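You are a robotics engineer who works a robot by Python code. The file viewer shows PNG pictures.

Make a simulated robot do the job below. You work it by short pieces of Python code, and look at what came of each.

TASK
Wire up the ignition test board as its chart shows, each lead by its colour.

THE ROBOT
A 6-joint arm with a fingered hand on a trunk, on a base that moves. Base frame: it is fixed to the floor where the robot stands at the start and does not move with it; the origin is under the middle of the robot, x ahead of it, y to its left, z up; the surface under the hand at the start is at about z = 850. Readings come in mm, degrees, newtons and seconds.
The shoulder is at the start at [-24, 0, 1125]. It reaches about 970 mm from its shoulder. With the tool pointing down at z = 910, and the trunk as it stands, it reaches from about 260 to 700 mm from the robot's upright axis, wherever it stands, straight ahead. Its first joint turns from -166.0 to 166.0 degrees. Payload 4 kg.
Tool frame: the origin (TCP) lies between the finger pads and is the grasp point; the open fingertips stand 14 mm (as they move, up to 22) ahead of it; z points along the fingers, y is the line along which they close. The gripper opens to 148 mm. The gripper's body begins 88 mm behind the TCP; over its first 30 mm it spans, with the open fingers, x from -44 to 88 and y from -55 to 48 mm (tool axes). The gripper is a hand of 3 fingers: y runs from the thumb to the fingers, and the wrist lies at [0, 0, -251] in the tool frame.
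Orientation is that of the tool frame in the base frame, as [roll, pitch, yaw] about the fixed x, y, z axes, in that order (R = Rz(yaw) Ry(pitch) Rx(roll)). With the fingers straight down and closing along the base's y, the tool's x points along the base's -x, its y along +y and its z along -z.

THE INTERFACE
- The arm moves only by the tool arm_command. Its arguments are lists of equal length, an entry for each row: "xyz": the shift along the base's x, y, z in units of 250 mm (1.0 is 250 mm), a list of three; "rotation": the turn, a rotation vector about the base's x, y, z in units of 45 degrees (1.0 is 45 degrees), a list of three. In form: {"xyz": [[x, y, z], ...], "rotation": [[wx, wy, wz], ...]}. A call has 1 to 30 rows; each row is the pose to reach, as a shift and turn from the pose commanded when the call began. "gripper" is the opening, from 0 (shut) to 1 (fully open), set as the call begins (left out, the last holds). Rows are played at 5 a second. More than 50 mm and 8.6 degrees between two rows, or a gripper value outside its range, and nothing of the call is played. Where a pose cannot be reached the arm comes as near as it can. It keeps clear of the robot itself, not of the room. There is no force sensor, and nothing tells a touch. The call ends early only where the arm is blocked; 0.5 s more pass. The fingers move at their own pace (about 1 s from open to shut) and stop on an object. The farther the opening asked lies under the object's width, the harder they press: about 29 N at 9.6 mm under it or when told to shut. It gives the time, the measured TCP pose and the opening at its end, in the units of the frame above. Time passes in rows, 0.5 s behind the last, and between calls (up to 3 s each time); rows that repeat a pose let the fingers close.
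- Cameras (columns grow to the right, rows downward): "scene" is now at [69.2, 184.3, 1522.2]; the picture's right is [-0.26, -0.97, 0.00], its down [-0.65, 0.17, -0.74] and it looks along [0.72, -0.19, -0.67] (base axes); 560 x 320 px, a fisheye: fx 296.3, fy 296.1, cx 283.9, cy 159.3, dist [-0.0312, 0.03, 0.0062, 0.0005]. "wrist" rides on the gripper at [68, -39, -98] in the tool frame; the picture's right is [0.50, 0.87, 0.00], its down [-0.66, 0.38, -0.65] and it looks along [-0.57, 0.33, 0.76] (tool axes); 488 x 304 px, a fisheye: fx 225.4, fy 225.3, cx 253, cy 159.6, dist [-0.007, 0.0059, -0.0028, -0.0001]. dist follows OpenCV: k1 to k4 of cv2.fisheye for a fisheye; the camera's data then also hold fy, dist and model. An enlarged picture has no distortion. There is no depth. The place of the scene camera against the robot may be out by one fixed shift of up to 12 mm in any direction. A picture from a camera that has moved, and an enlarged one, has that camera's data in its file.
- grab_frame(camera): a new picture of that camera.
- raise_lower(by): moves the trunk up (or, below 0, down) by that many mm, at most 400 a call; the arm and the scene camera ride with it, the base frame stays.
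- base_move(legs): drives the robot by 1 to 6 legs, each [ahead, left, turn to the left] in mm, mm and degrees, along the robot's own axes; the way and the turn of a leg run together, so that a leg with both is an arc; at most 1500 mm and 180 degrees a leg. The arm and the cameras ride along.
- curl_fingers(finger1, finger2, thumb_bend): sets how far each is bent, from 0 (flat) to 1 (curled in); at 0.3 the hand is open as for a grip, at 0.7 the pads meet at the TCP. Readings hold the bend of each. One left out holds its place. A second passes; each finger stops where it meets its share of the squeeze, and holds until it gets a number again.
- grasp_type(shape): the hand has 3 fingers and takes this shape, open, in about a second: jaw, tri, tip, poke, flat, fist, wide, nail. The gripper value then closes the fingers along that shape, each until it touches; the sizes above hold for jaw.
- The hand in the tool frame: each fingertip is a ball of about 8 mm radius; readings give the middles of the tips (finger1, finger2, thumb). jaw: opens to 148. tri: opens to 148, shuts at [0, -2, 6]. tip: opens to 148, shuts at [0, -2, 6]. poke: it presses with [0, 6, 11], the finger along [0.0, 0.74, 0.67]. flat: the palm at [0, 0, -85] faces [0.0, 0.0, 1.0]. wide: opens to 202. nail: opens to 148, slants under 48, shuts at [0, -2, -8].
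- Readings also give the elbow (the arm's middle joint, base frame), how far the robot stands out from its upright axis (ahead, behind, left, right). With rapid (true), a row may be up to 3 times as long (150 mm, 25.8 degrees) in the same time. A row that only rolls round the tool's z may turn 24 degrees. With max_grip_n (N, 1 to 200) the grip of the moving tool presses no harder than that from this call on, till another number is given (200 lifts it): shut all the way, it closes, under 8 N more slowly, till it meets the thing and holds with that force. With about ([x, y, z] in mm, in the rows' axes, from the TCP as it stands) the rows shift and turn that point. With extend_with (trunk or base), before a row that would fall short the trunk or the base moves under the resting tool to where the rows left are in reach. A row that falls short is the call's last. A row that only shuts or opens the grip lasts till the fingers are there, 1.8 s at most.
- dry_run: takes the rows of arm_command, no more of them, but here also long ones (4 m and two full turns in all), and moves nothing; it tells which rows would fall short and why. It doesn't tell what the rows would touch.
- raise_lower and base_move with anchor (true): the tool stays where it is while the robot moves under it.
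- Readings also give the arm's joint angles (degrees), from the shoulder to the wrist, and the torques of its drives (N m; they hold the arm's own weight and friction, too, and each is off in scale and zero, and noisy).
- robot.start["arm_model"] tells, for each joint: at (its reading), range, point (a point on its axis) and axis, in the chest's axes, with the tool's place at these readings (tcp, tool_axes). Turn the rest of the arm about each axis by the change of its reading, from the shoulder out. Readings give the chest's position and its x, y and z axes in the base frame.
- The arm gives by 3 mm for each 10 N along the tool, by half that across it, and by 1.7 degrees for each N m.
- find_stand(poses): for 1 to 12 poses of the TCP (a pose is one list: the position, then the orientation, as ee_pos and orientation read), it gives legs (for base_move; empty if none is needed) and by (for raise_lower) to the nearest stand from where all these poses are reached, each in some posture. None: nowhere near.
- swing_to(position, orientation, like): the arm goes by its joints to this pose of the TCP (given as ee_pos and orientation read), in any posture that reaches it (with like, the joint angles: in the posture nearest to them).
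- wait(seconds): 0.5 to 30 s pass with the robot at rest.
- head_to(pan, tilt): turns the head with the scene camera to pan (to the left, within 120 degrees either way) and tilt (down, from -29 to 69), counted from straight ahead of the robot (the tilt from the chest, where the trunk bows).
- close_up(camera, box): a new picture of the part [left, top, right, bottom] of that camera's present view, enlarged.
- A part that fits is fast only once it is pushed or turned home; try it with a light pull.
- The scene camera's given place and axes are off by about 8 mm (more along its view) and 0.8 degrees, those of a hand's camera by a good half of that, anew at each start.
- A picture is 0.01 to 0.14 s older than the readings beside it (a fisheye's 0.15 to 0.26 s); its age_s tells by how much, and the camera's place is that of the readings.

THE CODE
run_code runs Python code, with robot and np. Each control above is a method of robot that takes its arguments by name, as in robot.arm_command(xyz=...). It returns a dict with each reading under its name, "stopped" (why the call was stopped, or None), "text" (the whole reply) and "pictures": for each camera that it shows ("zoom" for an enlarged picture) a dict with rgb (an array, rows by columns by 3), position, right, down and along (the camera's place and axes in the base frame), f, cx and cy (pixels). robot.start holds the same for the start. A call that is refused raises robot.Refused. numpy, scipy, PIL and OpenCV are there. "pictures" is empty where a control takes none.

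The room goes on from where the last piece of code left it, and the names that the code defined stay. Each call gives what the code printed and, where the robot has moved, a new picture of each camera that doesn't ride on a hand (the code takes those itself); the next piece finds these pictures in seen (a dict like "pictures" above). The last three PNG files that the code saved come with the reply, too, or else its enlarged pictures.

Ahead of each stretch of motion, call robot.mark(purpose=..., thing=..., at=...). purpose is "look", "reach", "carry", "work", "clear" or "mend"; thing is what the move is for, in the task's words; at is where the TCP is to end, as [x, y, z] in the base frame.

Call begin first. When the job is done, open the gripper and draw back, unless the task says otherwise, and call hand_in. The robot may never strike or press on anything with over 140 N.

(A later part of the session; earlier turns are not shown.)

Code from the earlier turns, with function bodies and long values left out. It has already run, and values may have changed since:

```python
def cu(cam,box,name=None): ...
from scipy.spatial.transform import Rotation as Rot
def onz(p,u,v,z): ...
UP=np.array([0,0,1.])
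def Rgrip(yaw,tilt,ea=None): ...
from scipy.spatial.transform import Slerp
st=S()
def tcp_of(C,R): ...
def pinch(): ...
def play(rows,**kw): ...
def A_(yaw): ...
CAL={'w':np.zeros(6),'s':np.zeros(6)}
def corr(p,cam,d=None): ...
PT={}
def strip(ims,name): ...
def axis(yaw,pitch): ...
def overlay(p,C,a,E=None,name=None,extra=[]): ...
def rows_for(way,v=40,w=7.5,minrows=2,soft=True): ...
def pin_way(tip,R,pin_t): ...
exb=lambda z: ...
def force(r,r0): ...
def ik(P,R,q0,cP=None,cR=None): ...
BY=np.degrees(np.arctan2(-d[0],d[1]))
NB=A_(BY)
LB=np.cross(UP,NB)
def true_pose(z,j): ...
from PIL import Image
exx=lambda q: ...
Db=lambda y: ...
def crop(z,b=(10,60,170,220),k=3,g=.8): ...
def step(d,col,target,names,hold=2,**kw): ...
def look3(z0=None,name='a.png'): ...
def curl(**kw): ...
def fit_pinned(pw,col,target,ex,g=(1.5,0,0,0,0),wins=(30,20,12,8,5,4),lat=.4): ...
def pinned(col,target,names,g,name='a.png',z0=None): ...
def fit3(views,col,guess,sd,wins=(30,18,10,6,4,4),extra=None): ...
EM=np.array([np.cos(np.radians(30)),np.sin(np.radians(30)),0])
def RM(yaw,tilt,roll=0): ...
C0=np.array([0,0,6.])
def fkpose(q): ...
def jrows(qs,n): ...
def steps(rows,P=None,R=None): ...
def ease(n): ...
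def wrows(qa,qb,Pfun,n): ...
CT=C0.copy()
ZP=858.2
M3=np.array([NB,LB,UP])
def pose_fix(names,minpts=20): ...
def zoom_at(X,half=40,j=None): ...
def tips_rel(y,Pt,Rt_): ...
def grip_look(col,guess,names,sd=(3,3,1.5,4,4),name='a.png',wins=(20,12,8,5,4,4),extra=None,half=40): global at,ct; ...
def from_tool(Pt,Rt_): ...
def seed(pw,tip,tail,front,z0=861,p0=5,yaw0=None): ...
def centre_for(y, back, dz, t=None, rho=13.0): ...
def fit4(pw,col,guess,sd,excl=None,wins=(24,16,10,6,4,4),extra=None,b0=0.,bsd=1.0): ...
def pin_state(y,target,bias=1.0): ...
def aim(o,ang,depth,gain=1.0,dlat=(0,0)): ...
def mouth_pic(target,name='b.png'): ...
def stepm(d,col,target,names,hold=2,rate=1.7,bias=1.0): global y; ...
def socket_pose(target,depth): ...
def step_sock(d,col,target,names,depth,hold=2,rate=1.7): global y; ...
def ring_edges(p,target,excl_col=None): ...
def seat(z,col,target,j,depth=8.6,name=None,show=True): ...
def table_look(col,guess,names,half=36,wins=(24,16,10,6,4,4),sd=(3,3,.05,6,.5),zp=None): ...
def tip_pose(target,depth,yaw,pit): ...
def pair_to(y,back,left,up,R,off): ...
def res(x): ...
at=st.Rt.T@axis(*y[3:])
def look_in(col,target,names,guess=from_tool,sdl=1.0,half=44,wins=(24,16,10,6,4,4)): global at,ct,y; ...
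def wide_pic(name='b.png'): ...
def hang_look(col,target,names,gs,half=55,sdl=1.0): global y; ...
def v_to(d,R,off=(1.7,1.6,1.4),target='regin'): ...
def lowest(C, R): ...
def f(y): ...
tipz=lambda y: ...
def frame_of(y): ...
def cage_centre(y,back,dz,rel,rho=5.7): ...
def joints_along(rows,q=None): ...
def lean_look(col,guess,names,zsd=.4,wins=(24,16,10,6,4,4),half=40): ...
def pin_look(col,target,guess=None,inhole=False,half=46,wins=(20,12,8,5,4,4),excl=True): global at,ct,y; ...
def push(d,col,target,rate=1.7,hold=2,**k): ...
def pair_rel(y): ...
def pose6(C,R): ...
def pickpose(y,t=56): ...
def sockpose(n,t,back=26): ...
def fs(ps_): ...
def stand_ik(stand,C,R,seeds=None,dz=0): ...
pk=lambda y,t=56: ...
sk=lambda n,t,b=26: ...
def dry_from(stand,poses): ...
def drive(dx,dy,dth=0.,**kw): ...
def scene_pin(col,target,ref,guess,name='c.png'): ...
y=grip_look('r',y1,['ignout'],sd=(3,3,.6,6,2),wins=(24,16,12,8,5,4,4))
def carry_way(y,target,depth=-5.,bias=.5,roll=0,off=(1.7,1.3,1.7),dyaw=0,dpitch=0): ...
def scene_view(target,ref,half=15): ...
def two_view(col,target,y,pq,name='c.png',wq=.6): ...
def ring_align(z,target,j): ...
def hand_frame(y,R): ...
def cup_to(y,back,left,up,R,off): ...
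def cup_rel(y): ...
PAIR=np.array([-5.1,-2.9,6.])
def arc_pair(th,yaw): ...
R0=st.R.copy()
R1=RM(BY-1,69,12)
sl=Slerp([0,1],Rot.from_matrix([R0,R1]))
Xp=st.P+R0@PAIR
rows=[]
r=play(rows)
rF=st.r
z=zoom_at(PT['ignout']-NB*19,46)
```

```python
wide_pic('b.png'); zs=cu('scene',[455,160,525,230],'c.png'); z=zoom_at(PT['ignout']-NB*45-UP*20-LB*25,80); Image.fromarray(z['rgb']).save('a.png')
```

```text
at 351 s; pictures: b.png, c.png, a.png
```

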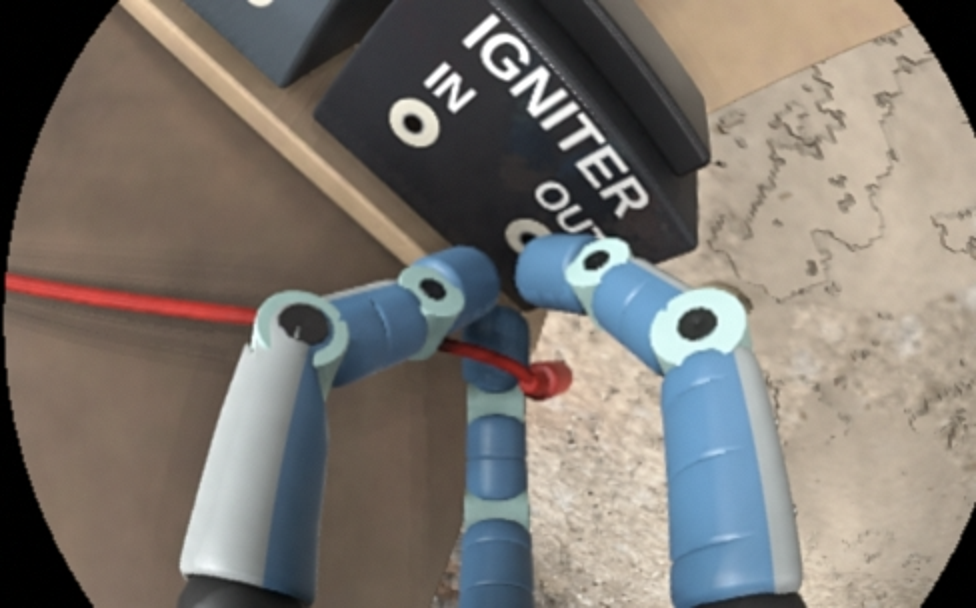

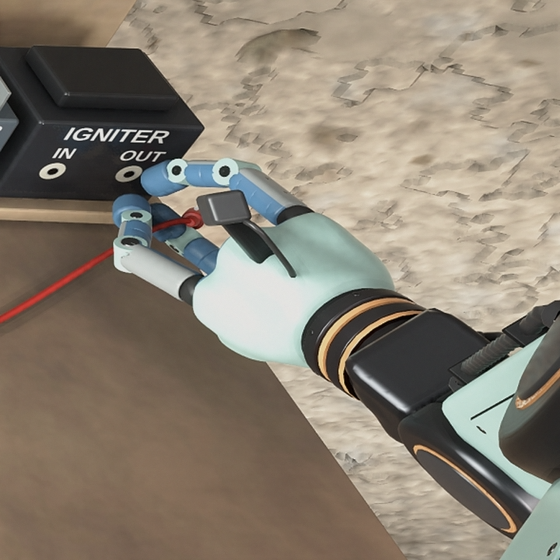

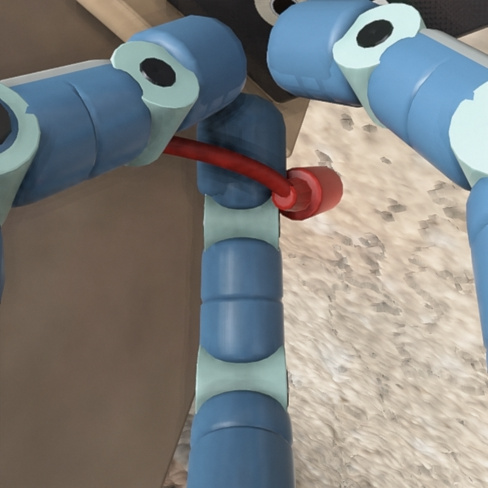

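```python
Rz25=Rot.from_rotvec([0,0,25],degrees=True).as_matrix(); F2o=np.array([-71,41,6.])
for hd in (-30,-45,-60):
    R=RM(hd,42)@Rz25; X=PT['ignout']-NB*120+LB*40; X[2]=863; c=X-R@(F2o-C0)
    way=[(pinch()+UP*16-NB*10,st.R),(c+UP*6,Slerp([0,1],Rot.from_matrix([st.R,R]))(.8).as_matrix()),(c,R)]
    rows=rows_for(way,14,5); print(hd,M3@(c-PT['ignout']),len(rows)); print(np.array(joints_along(rows))[:,4:8].T)
```

```text
-30 [-60.9  74.7  13.7] 13
[[-70. -70. -70. -69. -67. -66. -65. -67. -73. -79. -83. -85. -85.]
 [-55. -56. -52. -48. -44. -40. -35. -30. -26. -23. -21. -21. -21.]
 [115. 115. 117. 118. 120. 122. 125. 130. 139. 148. 153. 155. 155.]
 [  0.   0.   0.   0.   0.   0.   0.   0.   0.   0.   0.   0.   0.]]
-45 [-53.9  58.2  13.7] 14
[[-70. -70. -67. -64. -61. -57. -54. -52. -52. -55. -61. -67. -69. -70.]
 [-55. -56. -51. -47. -42. -38. -33. -27. -22. -16. -12. -10.  -9.  -9.]
 [115. 115. 116. 117. 118. 118. 120. 122. 127. 134. 143. 151. 154. 154.]
 [  0.   0.   0.   0.   0.   0.   0.   0.   0.   0.   0.   0.   0.   0.]]
-60 [-51.4  40.5  13.7] 17
[[-70. -70. -67. -63. -58. -54. -49. -45. -40. -34. -28. -21.  -3.  41.
   81.  91.  92.]
 [-55. -56. -52. -48. -45. -40. -36. -32. -27. -22. -17. -11.  -6.  -3.
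   -4.  -4.  -4.]
 [115. 115. 115. 115. 115. 115. 115. 115. 115. 114. 113. 109.  96.  55.
   16.   7.   6.]
 [  0.   0.   0.   0.   0.   0.   0.   0.   0.   0.   0.   0.   0.   0.
    0.   0.   0.]]
at 351 s; pictures: none, as the robot has not moved
```

```python
R=RM(-30,42)@Rz25; X=PT['ignout']-NB*120+LB*40; X[2]=863; c=X-R@(F2o-C0)
way=[(pinch()+UP*16-NB*10,st.R),(c+UP*6,Slerp([0,1],Rot.from_matrix([st.R,R]))(.8).as_matrix()),(c,R)]
robot.mark(purpose='mend',thing='red lead (set it down after the plug slipped)',at=list(map(float,tcp_of(c,R))))
r=play(rows_for(way,14,5),max_grip_n=8); rF=st.r
wide_pic('a.png')
curl(finger1=.6,finger2=.3,thumb_bend=.6)
wide_pic('b.png'); zs=cu('scene',[430,165,510,245],'c.png')
```

```text
t 353.4 rows 13 pinch cmd [ 529.5 -427.3  907.9] meas-cmd [0.2 1.2 0.7] rot err [ 0.  -0.1  0.2] tips [[12.1, 5.9, 6.4], [-10.8, 5.3, 6.1], [0.0, -11.6, 5.6]] [0.67, 0.68, 0.68]
354.7 [[20.0, 11.1, 5.0], [-26.7, 16.3, 11.1], [0.6, -23.2, 5.5]] [0.62, 0.56, 0.61] force [0.1 0.9 0.4]
at 356 s; pictures: scene, a.png, b.png, c.png
```

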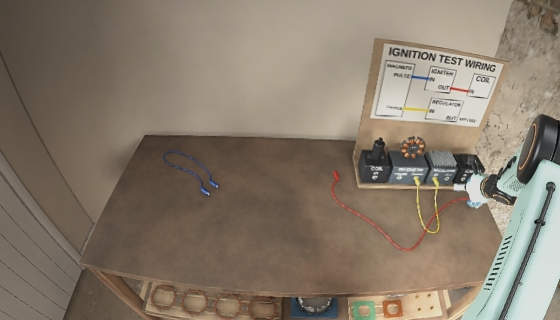

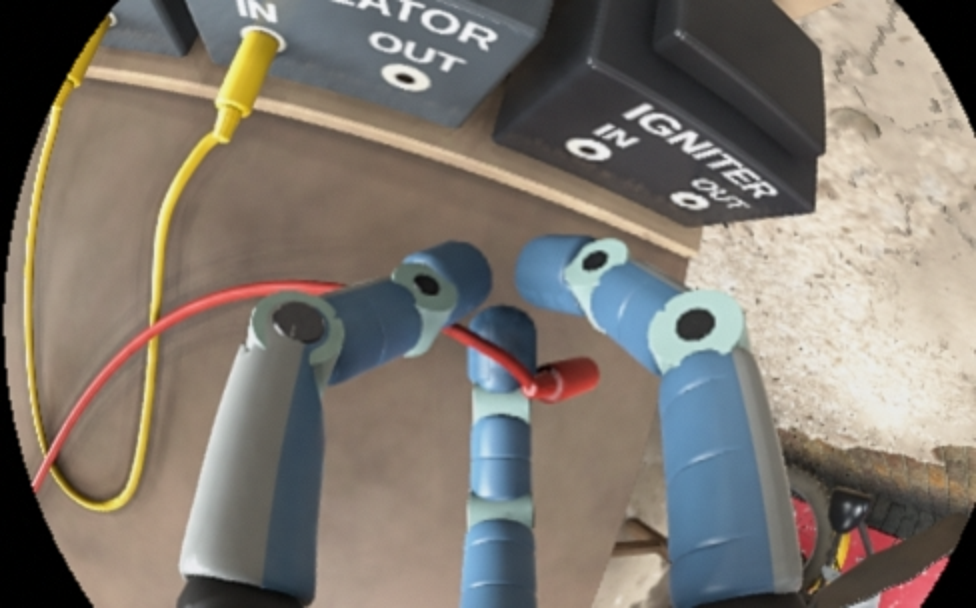

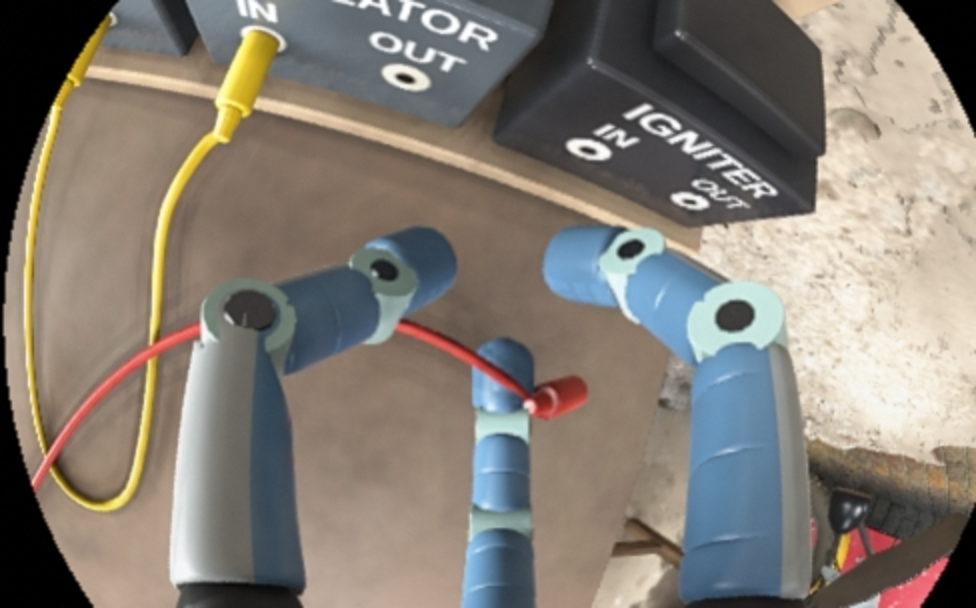

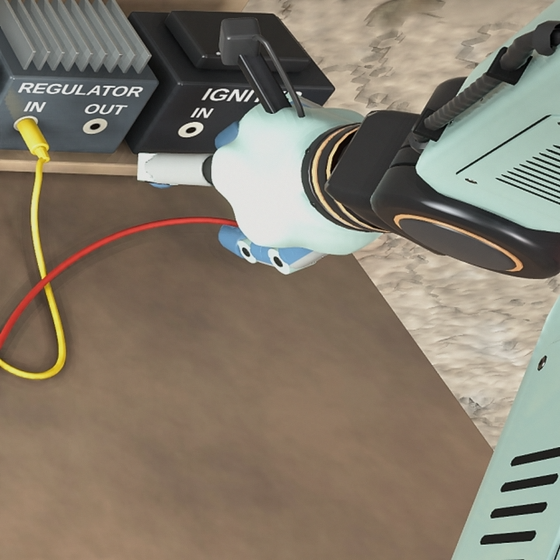

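```python
st.r=robot.wait(seconds=.5); print(st.r['time'],st.r['fingertips'],st.r['bend'])
wide_pic('b.png'); zs=cu('scene',[430,165,510,245],'c.png')
```

```text
357.7 [[23.3, 12.8, 6.1], [-71.3, 40.3, 6.0], [0.1, -26.2, 6.1]] [0.6, 0.3, 0.6]
at 358 s; pictures: scene, b.png, c.png
```

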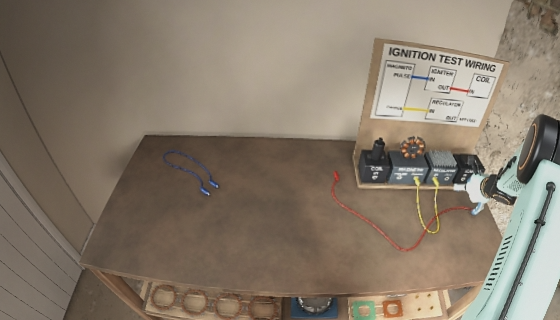

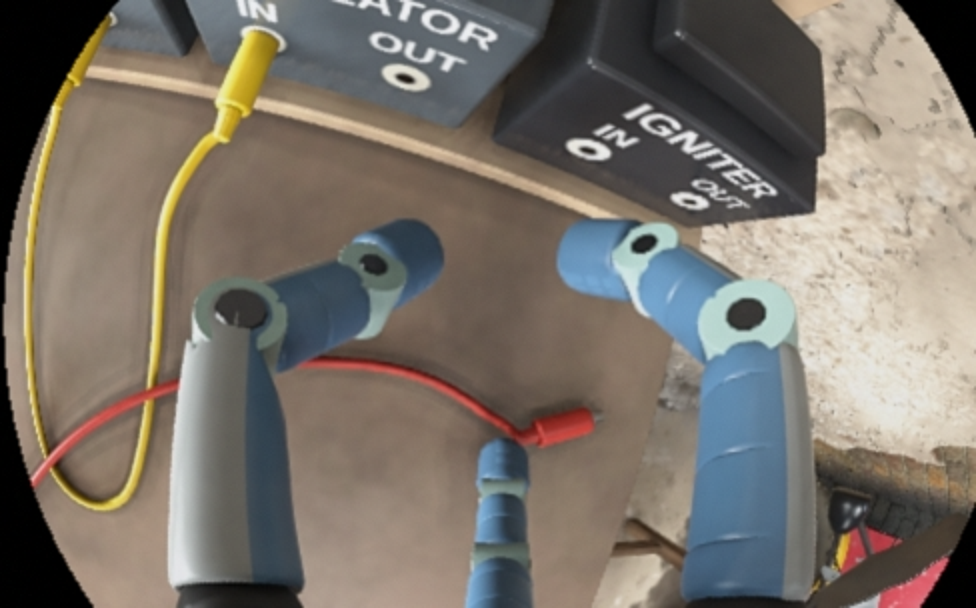

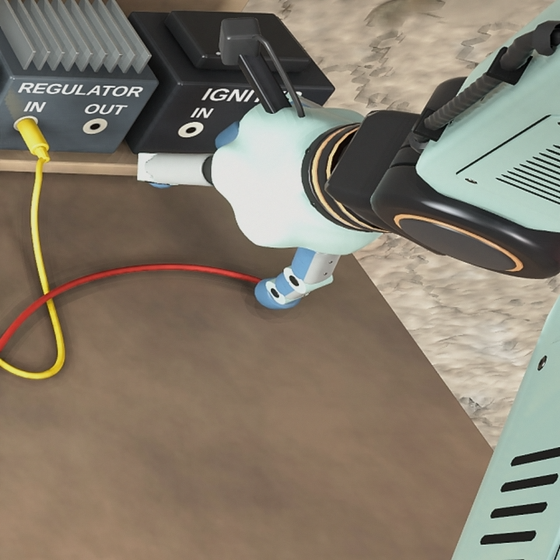

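```python
j=pose_fix(['regout','ignin','ignout'],15); w0=robot.grab_frame(camera='wrist')['pictures']['wrist']; pf=corr(w0,'w',CAL['w']+j)
a_=onz(pf,520/2,438/2,ZP); b_=onz(pf,592/2,420/2,ZP); dd=(b_-a_)/np.linalg.norm(b_-a_); g=np.r_[b_-13*dd,np.degrees(np.arctan2(dd[1],dd[0])),0]; print(g,np.linalg.norm(b_-a_))
z=zoom_at(g[:3],34); pw=corr(z,'w',CAL['w']+j); st.Pt,st.Rt=true_pose(z,j)
yy,E=fit4(pw,'r',g,(5,5,4,10,10),exb(z),wins=(24,16,12,8,5,4,4),bsd=.3); print(M3@(yy[:3]-PT['ignout']),'pin ball z',(yy[:3]+19.2*axis(*yy[3:]))[2]); tips_rel(yy,st.Pt,st.Rt)
strip([Image.fromarray(z['rgb']),overlay(pw,yy[:3],axis(*yy[3:]),np.vstack(list(E.values())),None)],'a.png')
```

```text
seen [('regout', 60), ('ignin', 58), ('ignout', 60)]
pose error [ 0.28 -0.42 -0.36  0.07 -0.1   0.09] rms 0.19
[ 468.5 -474.9  858.2  -86.7    0. ] 36.682852383058574
fit [ 469.44 -471.34  859.94  -85.86   -1.4     0.03] sd [0.48 0.68 1.24 0.76 1.74 0.29] 200 0.23
[-105.3   14.9  -34.3] pin ball z 859.4678267291005
f1,f2,thumb,centre from plug (ahead,left,up) [[-23.0, 73.9, 64.7], [-29.9, -2.5, 2.9], [-64.2, 78.1, 46.1], [-41.7, 64.8, 48.1]]
at 358 s; pictures: a.png
```

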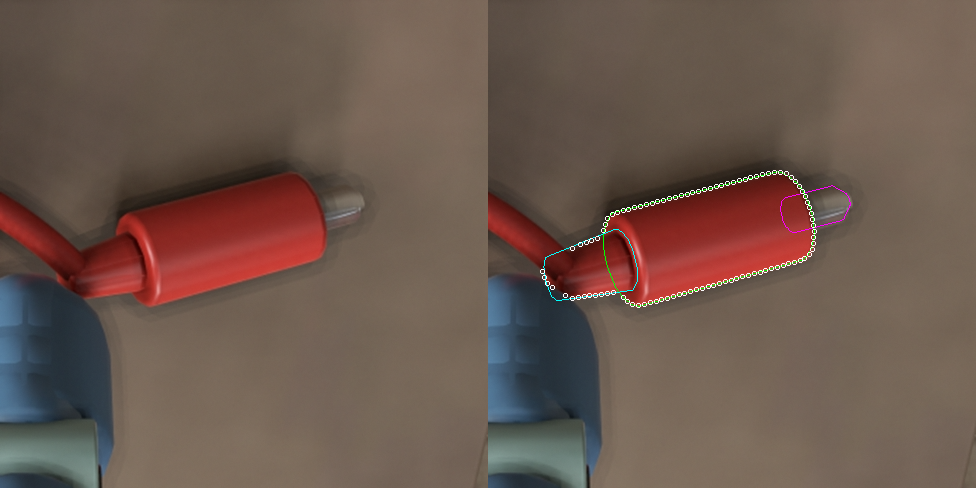

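```python
yB=np.r_[468.9,-473.2,ZP,-86.2,0]
def RJ(yaw,tilt,roll=0): return Rot.from_rotvec(A_(yaw)*roll,degrees=True).as_matrix()@Rgrip(yaw,tilt,np.array([1.,0,0]))
PJ=np.array([0,-10.,4.5])
def j_to(X,R): return pin_way(X,R,PJ)
a,l,u_=frame_of(yB); Rb=RJ(yB[3],46); hov=j_to(yB[:3]-3*a+UP*36,Rb)
way=[(pinch()+UP*24-NB*14,RJ(-40,52)),((pinch()+hov[0])/2+UP*20,RJ(-60,58)),hov]
rows=rows_for(way,16,5); print(len(rows)); print(np.array(joints_along(rows))[:,[0,1,3,4,5,6,7]].T)
w=j_to(PT['ignout']-NB*16,RJ(BY,46)); print(ik(tcp_of(*w),w[1],[65,61,0,70,-100,-40,160]))
```

```text
17
[[ 54.  54.  54.  53.  52.  51.  50.  49.  48.  47.  47.  46.  46.  46.
   46.  46.  46.]
 [ 43.  42.  40.  40.  40.  40.  41.  42.  43.  43.  43.  44.  45.  46.
   46.  46.  46.]
 [ 94.  98. 101. 104. 106. 106. 106. 106. 105. 103. 101.  98.  96.  94.
   93.  92.  92.]
 [-79. -65. -50. -37. -23. -11.   0.  10.  19.  30.  42.  56.  71.  82.
   88.  89.  90.]
 [-21. -21. -22. -24. -26. -27. -28. -30. -29. -26. -24. -23. -22. -23.
  -24. -24. -24.]
 [150. 140. 129. 120. 111. 103.  97.  91.  86.  80.  71.  61.  49.  41.
   37.  35.  35.]
 [  0.   0.   0.   0.   0.   0.   0.   0.   0.   0.   0.   0.   0.   0.
    0.   0.   0.]]
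(array([  61.4,   61.3,    0. ,   62.1, -108.5,  -37.5,  173.8]), 0.0)
at 358 s; pictures: none, as the robot has not moved
```

```python
robot.mark(purpose='mend',thing='red lead plug (pick it up again)',at=list(map(float,tcp_of(*j_to(yB[:3]-3*a+UP*2,Rb)))))
r=play(rows,max_grip_n=14); rF=st.r
curl(finger1=.73,finger2=.73,thumb_bend=.6)
st.r=robot.wait(seconds=.5); print(st.r['time'],st.r['fingertips'],st.r['bend'])
wide_pic('b.png')
```

```text
t 361.5 rows 17 pinch cmd [ 458.8 -471.9  893.2] meas-cmd [-0.   3.9  3.9] rot err [ 1.1  0.1 -0.1] tips [[23.3, 12.8, 6.1], [-47.7, 29.9, 9.6], [0.1, -26.2, 6.1]] [0.6, 0.43, 0.6]
362.8 [[4.2, 2.2, 3.2], [-47.3, 30.1, 8.5], [0.1, -26.2, 6.1]] [0.72, 0.44, 0.6] force [1.1 4.9 7.6]
363.3 [[2.0, 1.4, 2.3], [-47.6, 29.9, 7.4], [0.1, -26.2, 6.1]] [0.73, 0.44, 0.6]
at 363 s; pictures: scene, b.png
```

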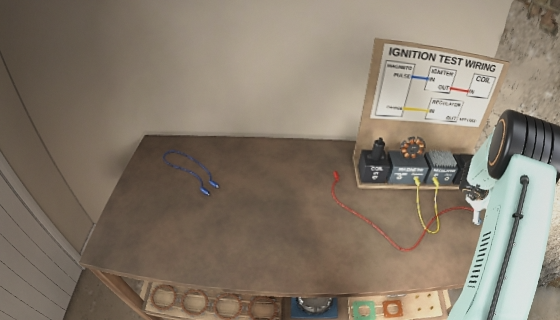

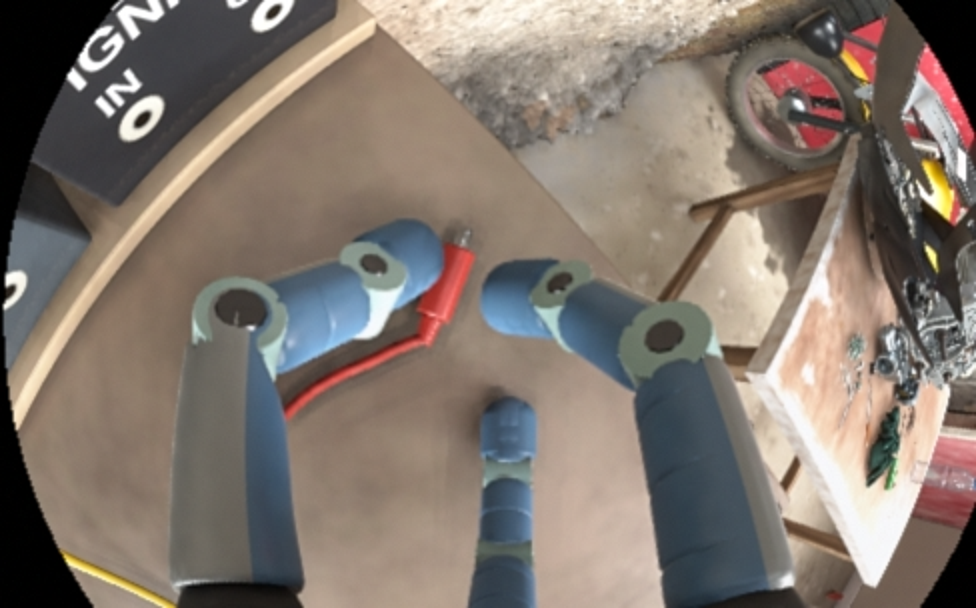

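```python
c=pinch()+UP*14
r=play(rows_for([(c,st.R)],8,5))
curl(finger2=.73)
st.r=robot.wait(seconds=.5); print(st.r['time'],st.r['fingertips'],st.r['bend']); rF=st.r
wide_pic('b.png')
```

```text
t 364.0 rows 3 pinch cmd [ 458.8 -471.9  907.2] meas-cmd [-0.8  1.3 -0.1] rot err [ 0.4 -0.   0.2] tips [[2.0, 1.4, 2.3], [-50.3, 29.9, 6.6], [0.1, -26.2, 6.1]] [0.73, 0.43, 0.6]
365.3 [[2.0, 1.4, 2.3], [-31.7, 18.4, 8.5], [0.1, -26.2, 6.1]] [0.73, 0.54, 0.6] force [ 1.   5.3 10.7]
365.8 [[2.0, 1.4, 2.3], [-22.2, 12.6, 8.2], [0.1, -26.2, 6.1]] [0.73, 0.6, 0.6]
at 366 s; pictures: scene, b.png
```

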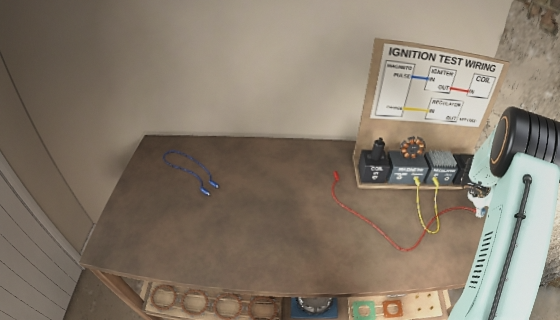

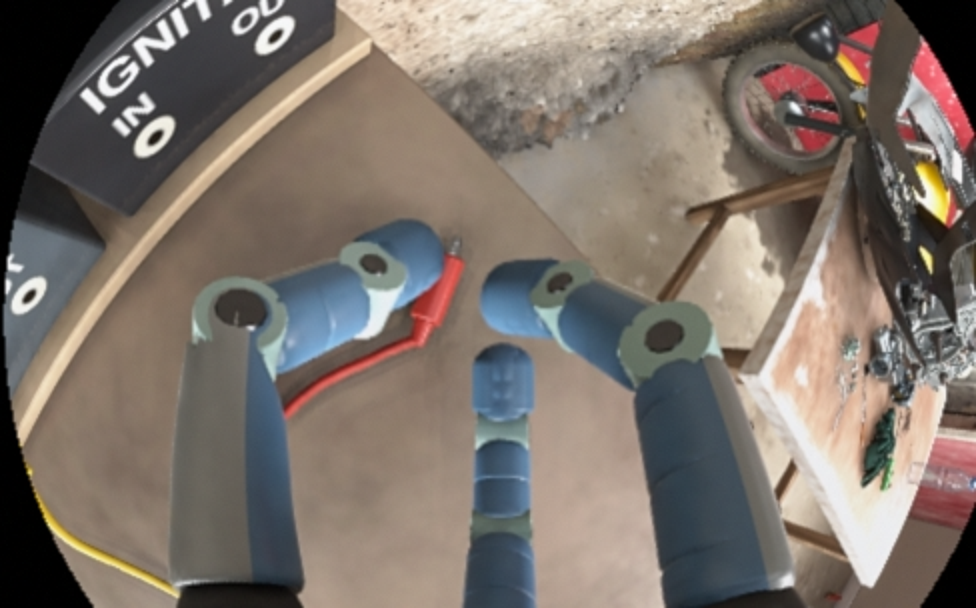

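```python
st.r=robot.wait(seconds=1.5); print(st.r['time'],st.r['fingertips'],st.r['bend']); rF=st.r
wide_pic('b.png'); z=zoom_at(st.P+st.R@PJ,50); Image.fromarray(z['rgb']).save('a.png')
```

```text
367.3 [[4.6, -0.2, 2.9], [-6.4, 3.9, 4.8], [0.1, -26.2, 6.1]] [0.72, 0.7, 0.6]
at 367 s; pictures: scene, b.png, a.png
```

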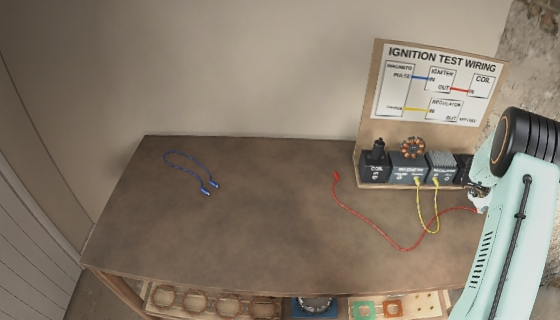

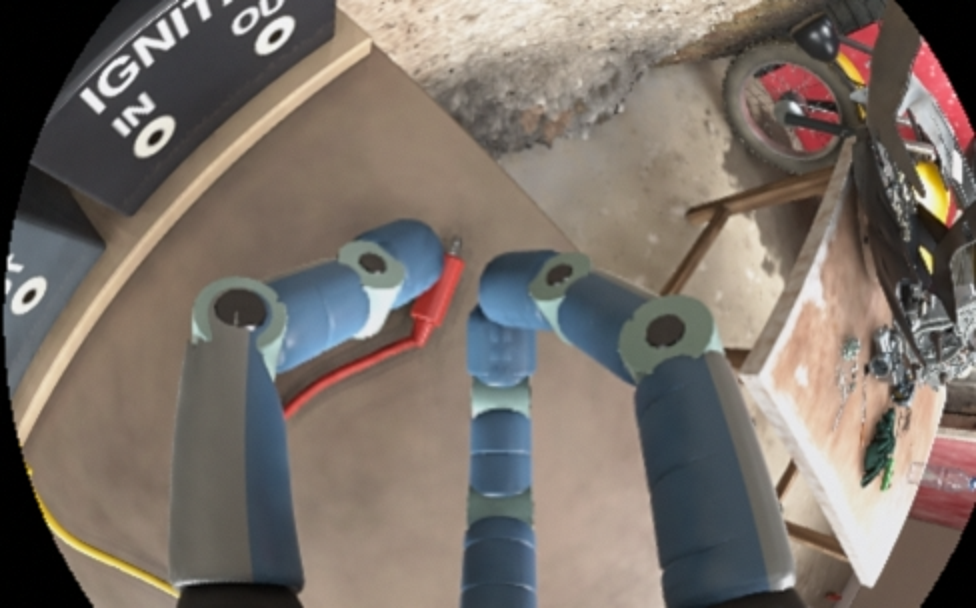

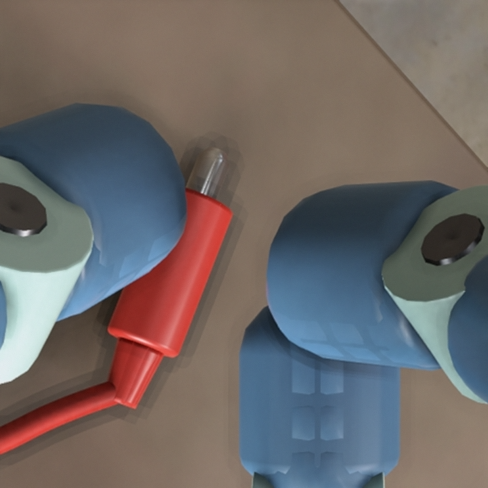

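```python
curl(finger1=.675,finger2=.73)
def RY(yaw,tilt,roll=0,f2=None,th=None):
    f2=F2J if f2 is None else f2; th=THJ if th is None else th
    n=(f2-th)/np.linalg.norm(f2-th); zt=np.array([0,0,1.]); zt=zt-n*(zt@n); zt/=np.linalg.norm(zt); T=np.c_[np.cross(n,zt),n,zt]
    return RJ(yaw,tilt,roll)@T.T
F2J=np.array([-2,1.4,2.6]); THJ=np.array([0,-21.7,6.]); PJ=(F2J+THJ)/2
for t in (46,42,38):
    R=RY(0,t); pts={'f2 small':((-15,8.5,-19),9.5),'f2 big':((-34,19.5,-41),11),'th small':((0,-35,-18.5),9.5),'th big':((0,-55,-44),11),'f1 tip':((11,6.5,6),8),'f1 small':((22,13,-18),9.5),'f1 big':((40,23,-42),11),'cam':((68,-39,-98),0)}
    print(t,{k:((R@(np.array(p)-PJ)).round(0).tolist(),r_) for k,(p,r_) in pts.items()})
```

```text
368.1 [[11.9, 6.8, 5.8], [-2.5, 1.0, 3.5], [0.1, -26.2, 6.1]] [0.67, 0.73, 0.6] force [ 1.1 -0.8 -0.4]
46 {'f2 small': ([-23.0, -23.0, 5.0], 9.5), 'f2 big': ([-50.0, -39.0, 6.0], 11), 'th small': ([-20.0, 21.0, 17.0], 9.5), 'th big': ([-41.0, 37.0, 36.0], 11), 'f1 tip': ([12.0, -15.0, 7.0], 8), 'f1 small': ([4.0, -24.0, 31.0], 9.5), 'f1 big': ([0.0, -36.0, 60.0], 11), 'cam': ([-30.0, 19.0, 121.0], 0)}
42 {'f2 small': ([-23.0, -23.0, 7.0], 9.5), 'f2 big': ([-49.0, -39.0, 10.0], 11), 'th small': ([-18.0, 21.0, 19.0], 9.5), 'th big': ([-38.0, 37.0, 38.0], 11), 'f1 tip': ([13.0, -15.0, 6.0], 8), 'f1 small': ([6.0, -24.0, 31.0], 9.5), 'f1 big': ([5.0, -36.0, 60.0], 11), 'cam': ([-22.0, 19.0, 123.0], 0)}
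38 {'f2 small': ([-22.0, -23.0, 8.0], 9.5), 'f2 big': ([-49.0, -39.0, 13.0], 11), 'th small': ([-17.0, 21.0, 20.0], 9.5), 'th big': ([-36.0, 37.0, 41.0], 11), 'f1 tip': ([13.0, -15.0, 5.0], 8), 'f1 small': ([8.0, -24.0, 30.0], 9.5), 'f1 big': ([9.0, -36.0, 60.0], 11), 'cam': ([-13.0, 19.0, 125.0], 0)}
at 368 s; pictures: scene
```

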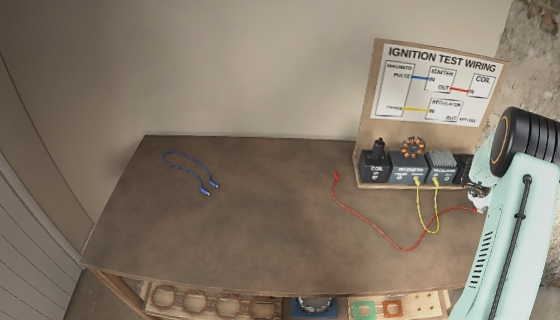

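```python
F2J=np.array([-2.4,1.1,3.3]); PJ=(F2J+THJ)/2; PO=(F2J+np.array([0,-26.2,6]))/2; TJ=43
yB,d=table_look('r',yB,['ignin','ignout'])
a,l,u_=frame_of(np.r_[yB[:4],0]); Rb=RY(yB[3],TJ); off=st.Pt-st.P
w=pin_way(yB[:3]-3.5*a+.5*l+UP*13-off,Rb,PO)
rows=rows_for([w],10,4); print(np.array(joints_along(rows))[:,4:7].T)
r=play(rows+[rows[-1]],max_grip_n=15); rF=st.r
y1,d=table_look('r',yB,['ignin','ignout'])
yf,E=fit4(st.pw,'r',y1,(3,3,3,4,3),exb(st.z),wins=(6,4,4),bsd=.3); d2=tips_rel(yf,st.Pt,st.Rt)
```

```text
seen [('ignin', 60), ('ignout', 60)]
pose error [ 0.8   0.27 -0.68 -0.01 -0.05  0.07] rms 0.22
true-cmd [-0.5 -0.3  0.3] meas-cmd [-1.1  0.9 -0.1]
fit [ 468.66 -472.19  858.2   -85.32   -0.06    0.29] sd [0.04 0.05 0.05 0.19 0.5  0.23] 180 0.2
f1,f2,thumb,centre from plug (ahead,left,up) [[7.0, -17.3, 57.9], [-4.6, -11.3, 49.2], [-0.6, 15.8, 49.2], [-1.1, -10.4, 49.2]]
[[ 90.  85.  78.  72.  69.  68.  67.]
 [-23. -20. -18. -16. -15. -15. -15.]
 [ 33.  36.  41.  45.  48.  48.  49.]]
t 369.8 rows 8 pinch cmd [ 457.7 -473.3  870.6] meas-cmd [-0.2 -0.2 -1.2] rot err [ 0. -0.  0.] tips [[11.9, 6.8, 5.8], [-2.2, 1.5, 2.8], [0.1, -26.2, 6.1]] [0.67, 0.73, 0.6]
seen [('ignin', 60)]
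pose error [ 0.29 -0.71 -1.32  0.02 -0.01  0.02] rms 0.12
true-cmd [ 1.  -0.2  0.2] meas-cmd [-0.2 -0.3 -1.2]
fit [ 469.51 -472.32  858.21  -85.      1.55    0.36] sd [0.02 0.04 0.05 0.22 1.22 0.18] 261 0.16
f1,f2,thumb,centre from plug (ahead,left,up) [[10.5, -16.5, 20.5], [-2.7, -13.1, 13.4], [-3.0, 14.9, 13.0], [0.8, -11.0, 12.5]]
fit [ 469.62 -472.15  859.03  -84.75    3.12   -0.07] sd [0.07 0.11 0.47 0.2  1.12 0.27] 260 0.22
f1,f2,thumb,centre from plug (ahead,left,up) [[11.1, -16.7, 19.4], [-2.2, -13.2, 12.7], [-2.4, 14.8, 12.2], [1.2, -11.1, 11.7]]
at 370 s; pictures: scene, a.png
```

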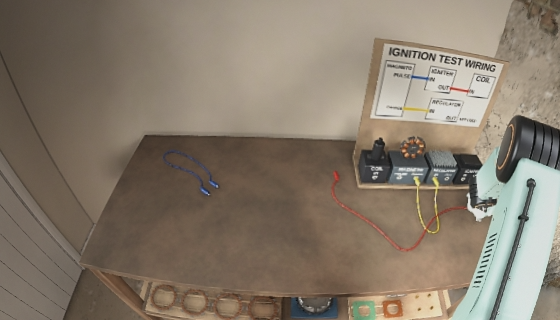

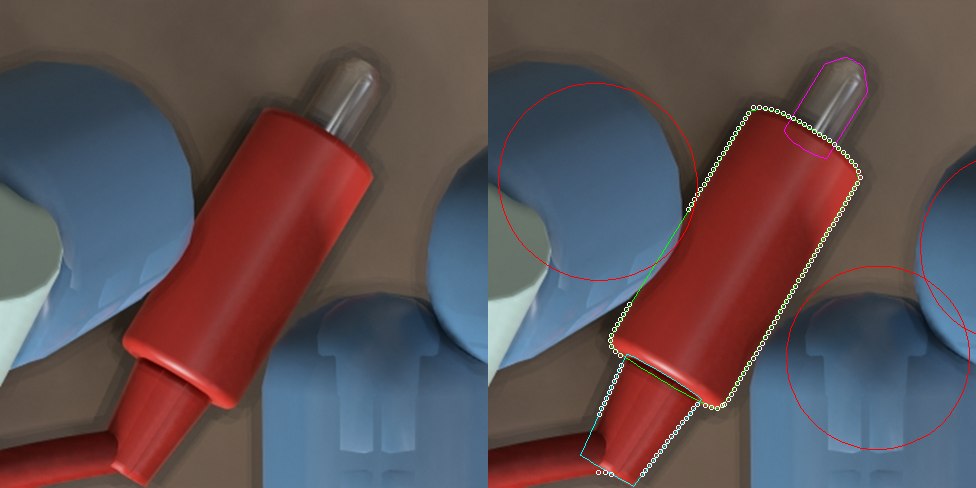

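```python
c=pinch()-a*1.3-UP*14.3
r=play(rows_for([(c,Rb)],4,4,minrows=4)); print(force(r,rF))
y=grip_look('r',y1,['ignin','ignout'],sd=(3,3,.3,6,1),wins=(24,16,12,8,5,4,4),name='b.png')
curl(finger2=.745,thumb_bend=.70)
y=grip_look('r',y,['ignin','ignout'],sd=(3,3,.6,6,2),wins=(24,16,12,8,5,4,4))
```

```text
t 371.7 rows 7 pinch cmd [ 457.6 -472.   856.3] meas-cmd [0.4 0.2 2.8] rot err [-0.1 -0.1 -0.1] tips [[11.9, 6.8, 5.8], [-1.7, 0.7, 0.5], [-0.3, -24.6, 4.4]] [0.67, 0.74, 0.6]
[-3.   1.  -4.8]
seen []
true-cmd [1.3 0.  2.7]
fit [ 469.87 -471.76  858.56  -85.34    2.92] [245] [np.float64(0.17)]
f1,f2,thumb,centre from plug (ahead,left,up) [[9.6, -16.6, 8.2], [-5.0, -12.6, 3.5], [-5.4, 13.0, 2.1], [-0.3, -11.1, 0.5]]
ct [  1.1 -10.9   7.9] rel tilt 39.8
372.9 [[11.9, 6.8, 5.8], [2.2, -3.1, -2.0], [-0.8, -22.1, 7.5]] [0.67, 0.76, 0.64] force [-0.5 -2.4 -8.3]
seen []
true-cmd [1.1 1.  3.8]
fit [ 469.45 -472.93  857.84  -79.99    3.65] [205] [np.float64(0.22)]
f1,f2,thumb,centre from plug (ahead,left,up) [[6.2, -16.5, 10.2], [-6.9, -7.4, 10.1], [-4.3, 12.0, 1.4], [-3.2, -10.1, 2.5]]
ct [ 1.2 -9.8 10.6] rel tilt 39.9
at 373 s; pictures: scene, b.png, a.png
```

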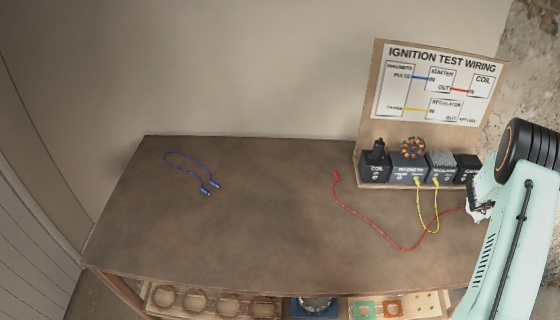

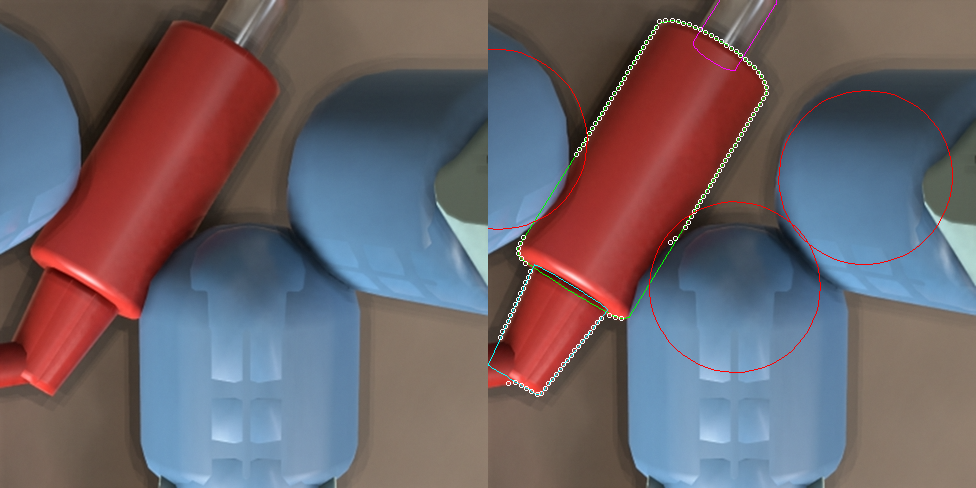

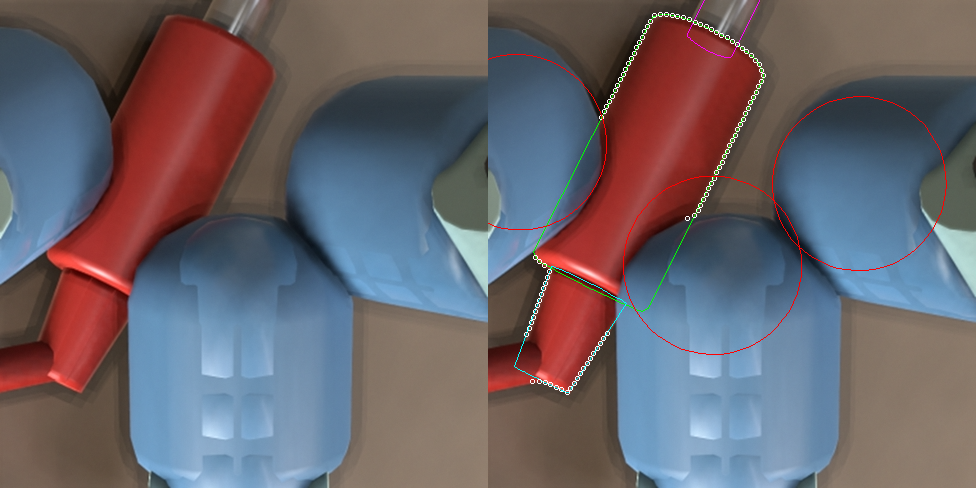

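```python
import inspect
print(CT,C0,EM,PAIR,F2J,THJ)
print(st.r['text'])
w=robot.grab_frame(camera='wrist'); s=robot.grab_frame(camera='scene')
Image.fromarray(w['pictures']['wrist']['rgb']).resize((976,608)).save('w.png'); Image.fromarray(s['pictures']['scene']['rgb']).resize((1120,640)).save('s.png')
```

```text
[0. 0. 6.] [0. 0. 6.] [0.9 0.5 0. ] [-5.1 -2.9  6. ] [-2.4  1.1  3.3] [  0.  -21.7   6. ]
time: 372.9
ee_pos: [457.3, -467.1, 864.9]
orientation: [-178.3, -43.7, -77.4]
finger_gap: 16.7
shape: fingers
bend: [0.67, 0.76, 0.64]
fingertips: [[11.9, 6.8, 5.8], [2.2, -3.1, -2.0], [-0.8, -22.1, 7.5]]
joint angles: [48.6, 48.4, 0.0, 94.5, 62.4, -15.5, 53.9]
joint torques: [3.4, -16.99, -0.43, -2.82, 0.21, -0.06, -0.1]
elbow: [291.1, -120.4, 1315.0]
trunk travel left (down, up): [-275.0, 42.0]
robot x, y, heading: [83.8, 110.5, -0.0]
stands out: [428.0, 278.0, 354.0, 603.0]
chest position: [30.7, 108.2, 1130.0]
chest axes: [[0.9913, -0.0001, -0.1319], [0.0, 1.0, -0.0008], [0.1319, 0.0008, 0.9913]]
head pan, tilt: [-14.8, 42.1]
at 373 s; pictures: w.png, s.png
```

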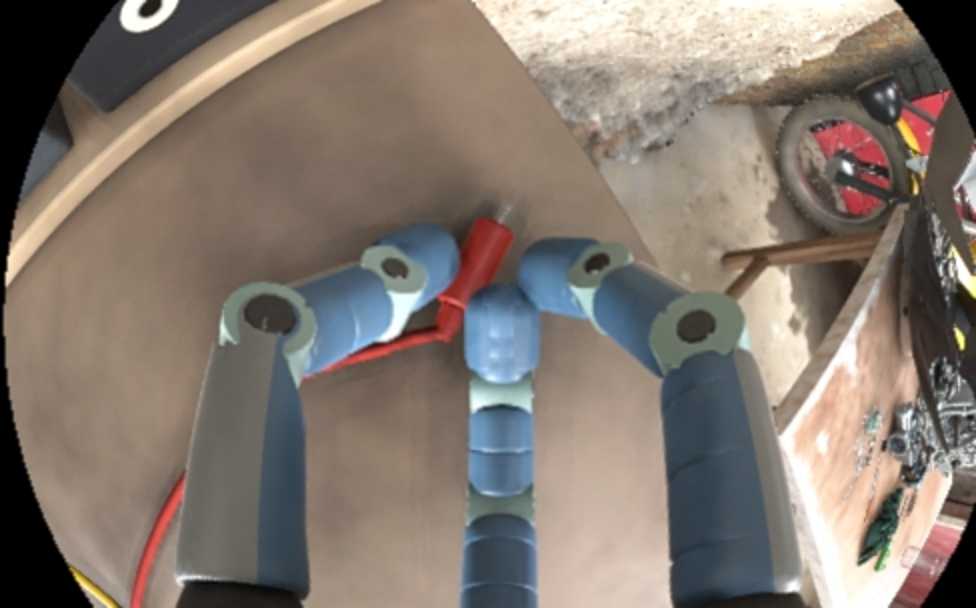

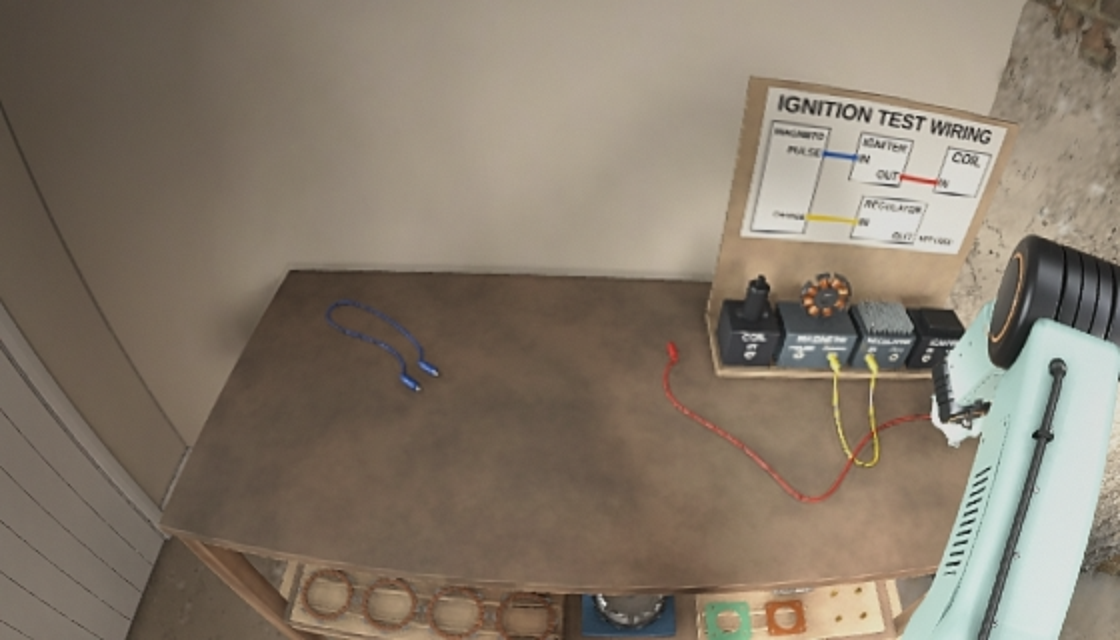

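```python
import linecache,re
keys=sorted([k for k in linecache.cache if re.match(r'.*code\d+',k)],key=lambda k:int(re.findall(r'\d+',k)[-1]))
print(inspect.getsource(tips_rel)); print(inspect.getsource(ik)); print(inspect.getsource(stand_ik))
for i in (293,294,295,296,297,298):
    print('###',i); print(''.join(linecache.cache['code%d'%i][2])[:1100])
f2=np.array([-6.5,3.7,5.8]); th=np.array([0,-17.,6])
for T in (40,48,55):
    for roll in (0,-10,-20):
        way=[(np.r_[470,-470,880],RY(-75,T,0,f2,th)),(PT['ignout']-NB*28,RY(BY,T,roll,f2,th))]
        print(T,roll,joints_along(rows_for(way))[-1])
    print('M2',joints_along(rows_for([(np.r_[470,-470,880],RM(-75,T)),(PT['ignout']-NB*28,RM(BY,T))]))[-1])
```

```text
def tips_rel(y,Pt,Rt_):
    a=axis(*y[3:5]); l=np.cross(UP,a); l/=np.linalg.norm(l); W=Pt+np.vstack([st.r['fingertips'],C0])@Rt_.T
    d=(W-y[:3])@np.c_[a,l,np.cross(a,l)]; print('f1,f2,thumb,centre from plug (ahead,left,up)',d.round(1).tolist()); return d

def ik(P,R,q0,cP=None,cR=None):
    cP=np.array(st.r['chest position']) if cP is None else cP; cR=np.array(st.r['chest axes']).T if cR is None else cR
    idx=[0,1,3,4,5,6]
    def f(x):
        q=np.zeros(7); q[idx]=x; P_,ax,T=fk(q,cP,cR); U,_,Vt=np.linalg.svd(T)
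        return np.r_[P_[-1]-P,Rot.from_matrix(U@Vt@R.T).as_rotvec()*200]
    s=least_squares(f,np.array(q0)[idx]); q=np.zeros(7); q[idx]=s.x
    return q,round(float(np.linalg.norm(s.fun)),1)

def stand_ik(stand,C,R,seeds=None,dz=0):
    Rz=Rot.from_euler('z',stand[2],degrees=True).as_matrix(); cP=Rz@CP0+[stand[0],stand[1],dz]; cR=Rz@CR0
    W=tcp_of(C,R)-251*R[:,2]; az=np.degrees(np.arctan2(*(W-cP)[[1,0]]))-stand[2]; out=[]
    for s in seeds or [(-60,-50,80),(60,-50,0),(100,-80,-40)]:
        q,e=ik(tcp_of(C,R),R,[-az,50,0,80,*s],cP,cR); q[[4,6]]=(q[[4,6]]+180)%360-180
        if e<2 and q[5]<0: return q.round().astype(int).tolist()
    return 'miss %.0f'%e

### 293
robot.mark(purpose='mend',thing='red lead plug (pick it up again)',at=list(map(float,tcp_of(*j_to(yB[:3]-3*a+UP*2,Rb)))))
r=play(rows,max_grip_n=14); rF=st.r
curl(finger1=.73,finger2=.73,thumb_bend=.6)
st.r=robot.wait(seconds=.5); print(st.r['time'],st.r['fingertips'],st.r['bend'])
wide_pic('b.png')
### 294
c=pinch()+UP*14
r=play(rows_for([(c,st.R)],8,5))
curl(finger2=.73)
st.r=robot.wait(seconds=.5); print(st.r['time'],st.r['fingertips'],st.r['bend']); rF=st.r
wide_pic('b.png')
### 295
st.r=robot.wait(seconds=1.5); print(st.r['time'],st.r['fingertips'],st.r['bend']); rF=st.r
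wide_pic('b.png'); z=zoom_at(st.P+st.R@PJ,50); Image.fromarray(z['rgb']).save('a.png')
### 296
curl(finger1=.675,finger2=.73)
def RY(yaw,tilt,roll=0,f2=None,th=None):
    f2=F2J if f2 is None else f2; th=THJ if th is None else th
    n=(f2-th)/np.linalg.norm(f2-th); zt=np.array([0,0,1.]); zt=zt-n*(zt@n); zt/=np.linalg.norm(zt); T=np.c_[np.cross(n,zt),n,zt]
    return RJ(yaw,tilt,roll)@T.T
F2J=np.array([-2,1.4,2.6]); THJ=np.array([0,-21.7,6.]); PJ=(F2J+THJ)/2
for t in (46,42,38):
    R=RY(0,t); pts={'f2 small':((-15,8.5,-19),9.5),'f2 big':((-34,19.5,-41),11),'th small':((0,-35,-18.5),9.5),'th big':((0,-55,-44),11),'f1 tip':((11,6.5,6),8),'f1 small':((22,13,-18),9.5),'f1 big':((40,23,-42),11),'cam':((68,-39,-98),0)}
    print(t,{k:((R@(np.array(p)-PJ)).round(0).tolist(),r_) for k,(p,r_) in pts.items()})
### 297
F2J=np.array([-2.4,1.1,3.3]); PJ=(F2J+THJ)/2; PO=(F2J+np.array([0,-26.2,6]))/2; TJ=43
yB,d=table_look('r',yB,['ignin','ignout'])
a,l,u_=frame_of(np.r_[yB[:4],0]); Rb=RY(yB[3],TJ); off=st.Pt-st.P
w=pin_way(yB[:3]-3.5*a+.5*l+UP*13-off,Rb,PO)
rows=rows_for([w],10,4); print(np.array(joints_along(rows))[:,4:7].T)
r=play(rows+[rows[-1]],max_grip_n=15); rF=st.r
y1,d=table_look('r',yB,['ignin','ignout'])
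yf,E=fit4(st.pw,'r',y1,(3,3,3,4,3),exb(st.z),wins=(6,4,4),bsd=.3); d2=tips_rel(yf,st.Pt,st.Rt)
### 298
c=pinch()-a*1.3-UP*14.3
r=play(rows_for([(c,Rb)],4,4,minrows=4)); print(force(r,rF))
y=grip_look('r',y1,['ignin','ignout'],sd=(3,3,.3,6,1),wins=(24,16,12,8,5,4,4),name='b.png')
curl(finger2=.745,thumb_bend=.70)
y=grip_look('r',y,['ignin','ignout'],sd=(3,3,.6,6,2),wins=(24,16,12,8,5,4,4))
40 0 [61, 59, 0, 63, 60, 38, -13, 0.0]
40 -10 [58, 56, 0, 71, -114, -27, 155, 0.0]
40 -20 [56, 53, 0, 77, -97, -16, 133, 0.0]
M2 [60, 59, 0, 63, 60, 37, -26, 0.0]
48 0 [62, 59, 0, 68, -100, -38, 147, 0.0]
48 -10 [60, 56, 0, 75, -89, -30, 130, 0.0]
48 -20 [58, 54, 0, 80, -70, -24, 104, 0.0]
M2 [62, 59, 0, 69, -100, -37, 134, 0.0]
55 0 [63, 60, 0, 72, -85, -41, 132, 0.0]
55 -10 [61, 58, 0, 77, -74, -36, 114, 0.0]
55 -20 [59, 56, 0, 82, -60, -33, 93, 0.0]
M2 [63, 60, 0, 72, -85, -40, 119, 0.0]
at 373 s; pictures: none, as the robot has not moved
```

```python
print(y)
robot.mark(purpose='mend',thing='red lead plug (grip it anew)',at=list(map(float,st.P+UP*12)))
curl(thumb_bend=.62)
F2S=np.array([-6.6,3.8,6.]); THS=np.array([0,-17.5,6.]); TS=52
PS=np.array([-3.3,-8.5,6.])
yB=y.copy(); a,l,u_=frame_of(np.r_[yB[:4],0]); Rb=RY(yB[3],TS,0,F2S,THS); off=st.Pt-st.P
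w=pin_way(yB[:3]-4*a-12.3*l+UP*14-off,Rb,F2S)
rows=rows_for([(pinch()+UP*10,st.R),w],8,5); print(np.array(joints_along(rows))[:,4:7].T)
r=play(rows,max_grip_n=10); rF=st.r
curl(finger1=.675,finger2=.70)
yB,d=table_look('r',yB,['ignin','ignout'])
```

```text
[ 469.4 -472.9  857.8  -80.     3.7]
374.6 [[11.9, 6.8, 5.8], [0.2, 0.2, 1.0], [-0.3, -26.2, 9.7]] [0.67, 0.74, 0.65] force [-2.2 -3.5 -9.4]
[[ 65.  66.  63.  61.  59.  58.  58.  58.]
 [-15. -15. -19. -23. -25. -27. -27. -27.]
 [ 51.  50.  49.  47.  46.  46.  45.  45.]]
t 376.3 rows 8 pinch cmd [ 461.4 -473.9  872.1] meas-cmd [0.2 0.6 1.3] rot err [ 0.2 -0.1 -0.1] tips [[11.9, 6.8, 5.8], [0.2, 0.2, 1.0], [-0.6, -22.8, 5.5]] [0.67, 0.74, 0.62]
377.2 [[11.9, 6.8, 5.8], [-6.1, 3.8, 4.5], [-0.6, -22.8, 5.5]] [0.67, 0.7, 0.62] force [ 0.3 -0.5  0.6]
seen []
true-cmd [0.9 0.3 0.8] meas-cmd [0.1 0.7 1.1]
fit [ 472.67 -472.69  858.2   -80.61    0.24    0.09] sd [0.03 0.04 0.05 0.29 0.69 0.28] 222 0.43
f1,f2,thumb,centre from plug (ahead,left,up) [[7.7, -13.3, 25.2], [-4.5, -15.9, 11.8], [-5.7, 11.1, 9.3], [-0.5, -10.4, 14.6]]
at 377 s; pictures: scene, a.png
```

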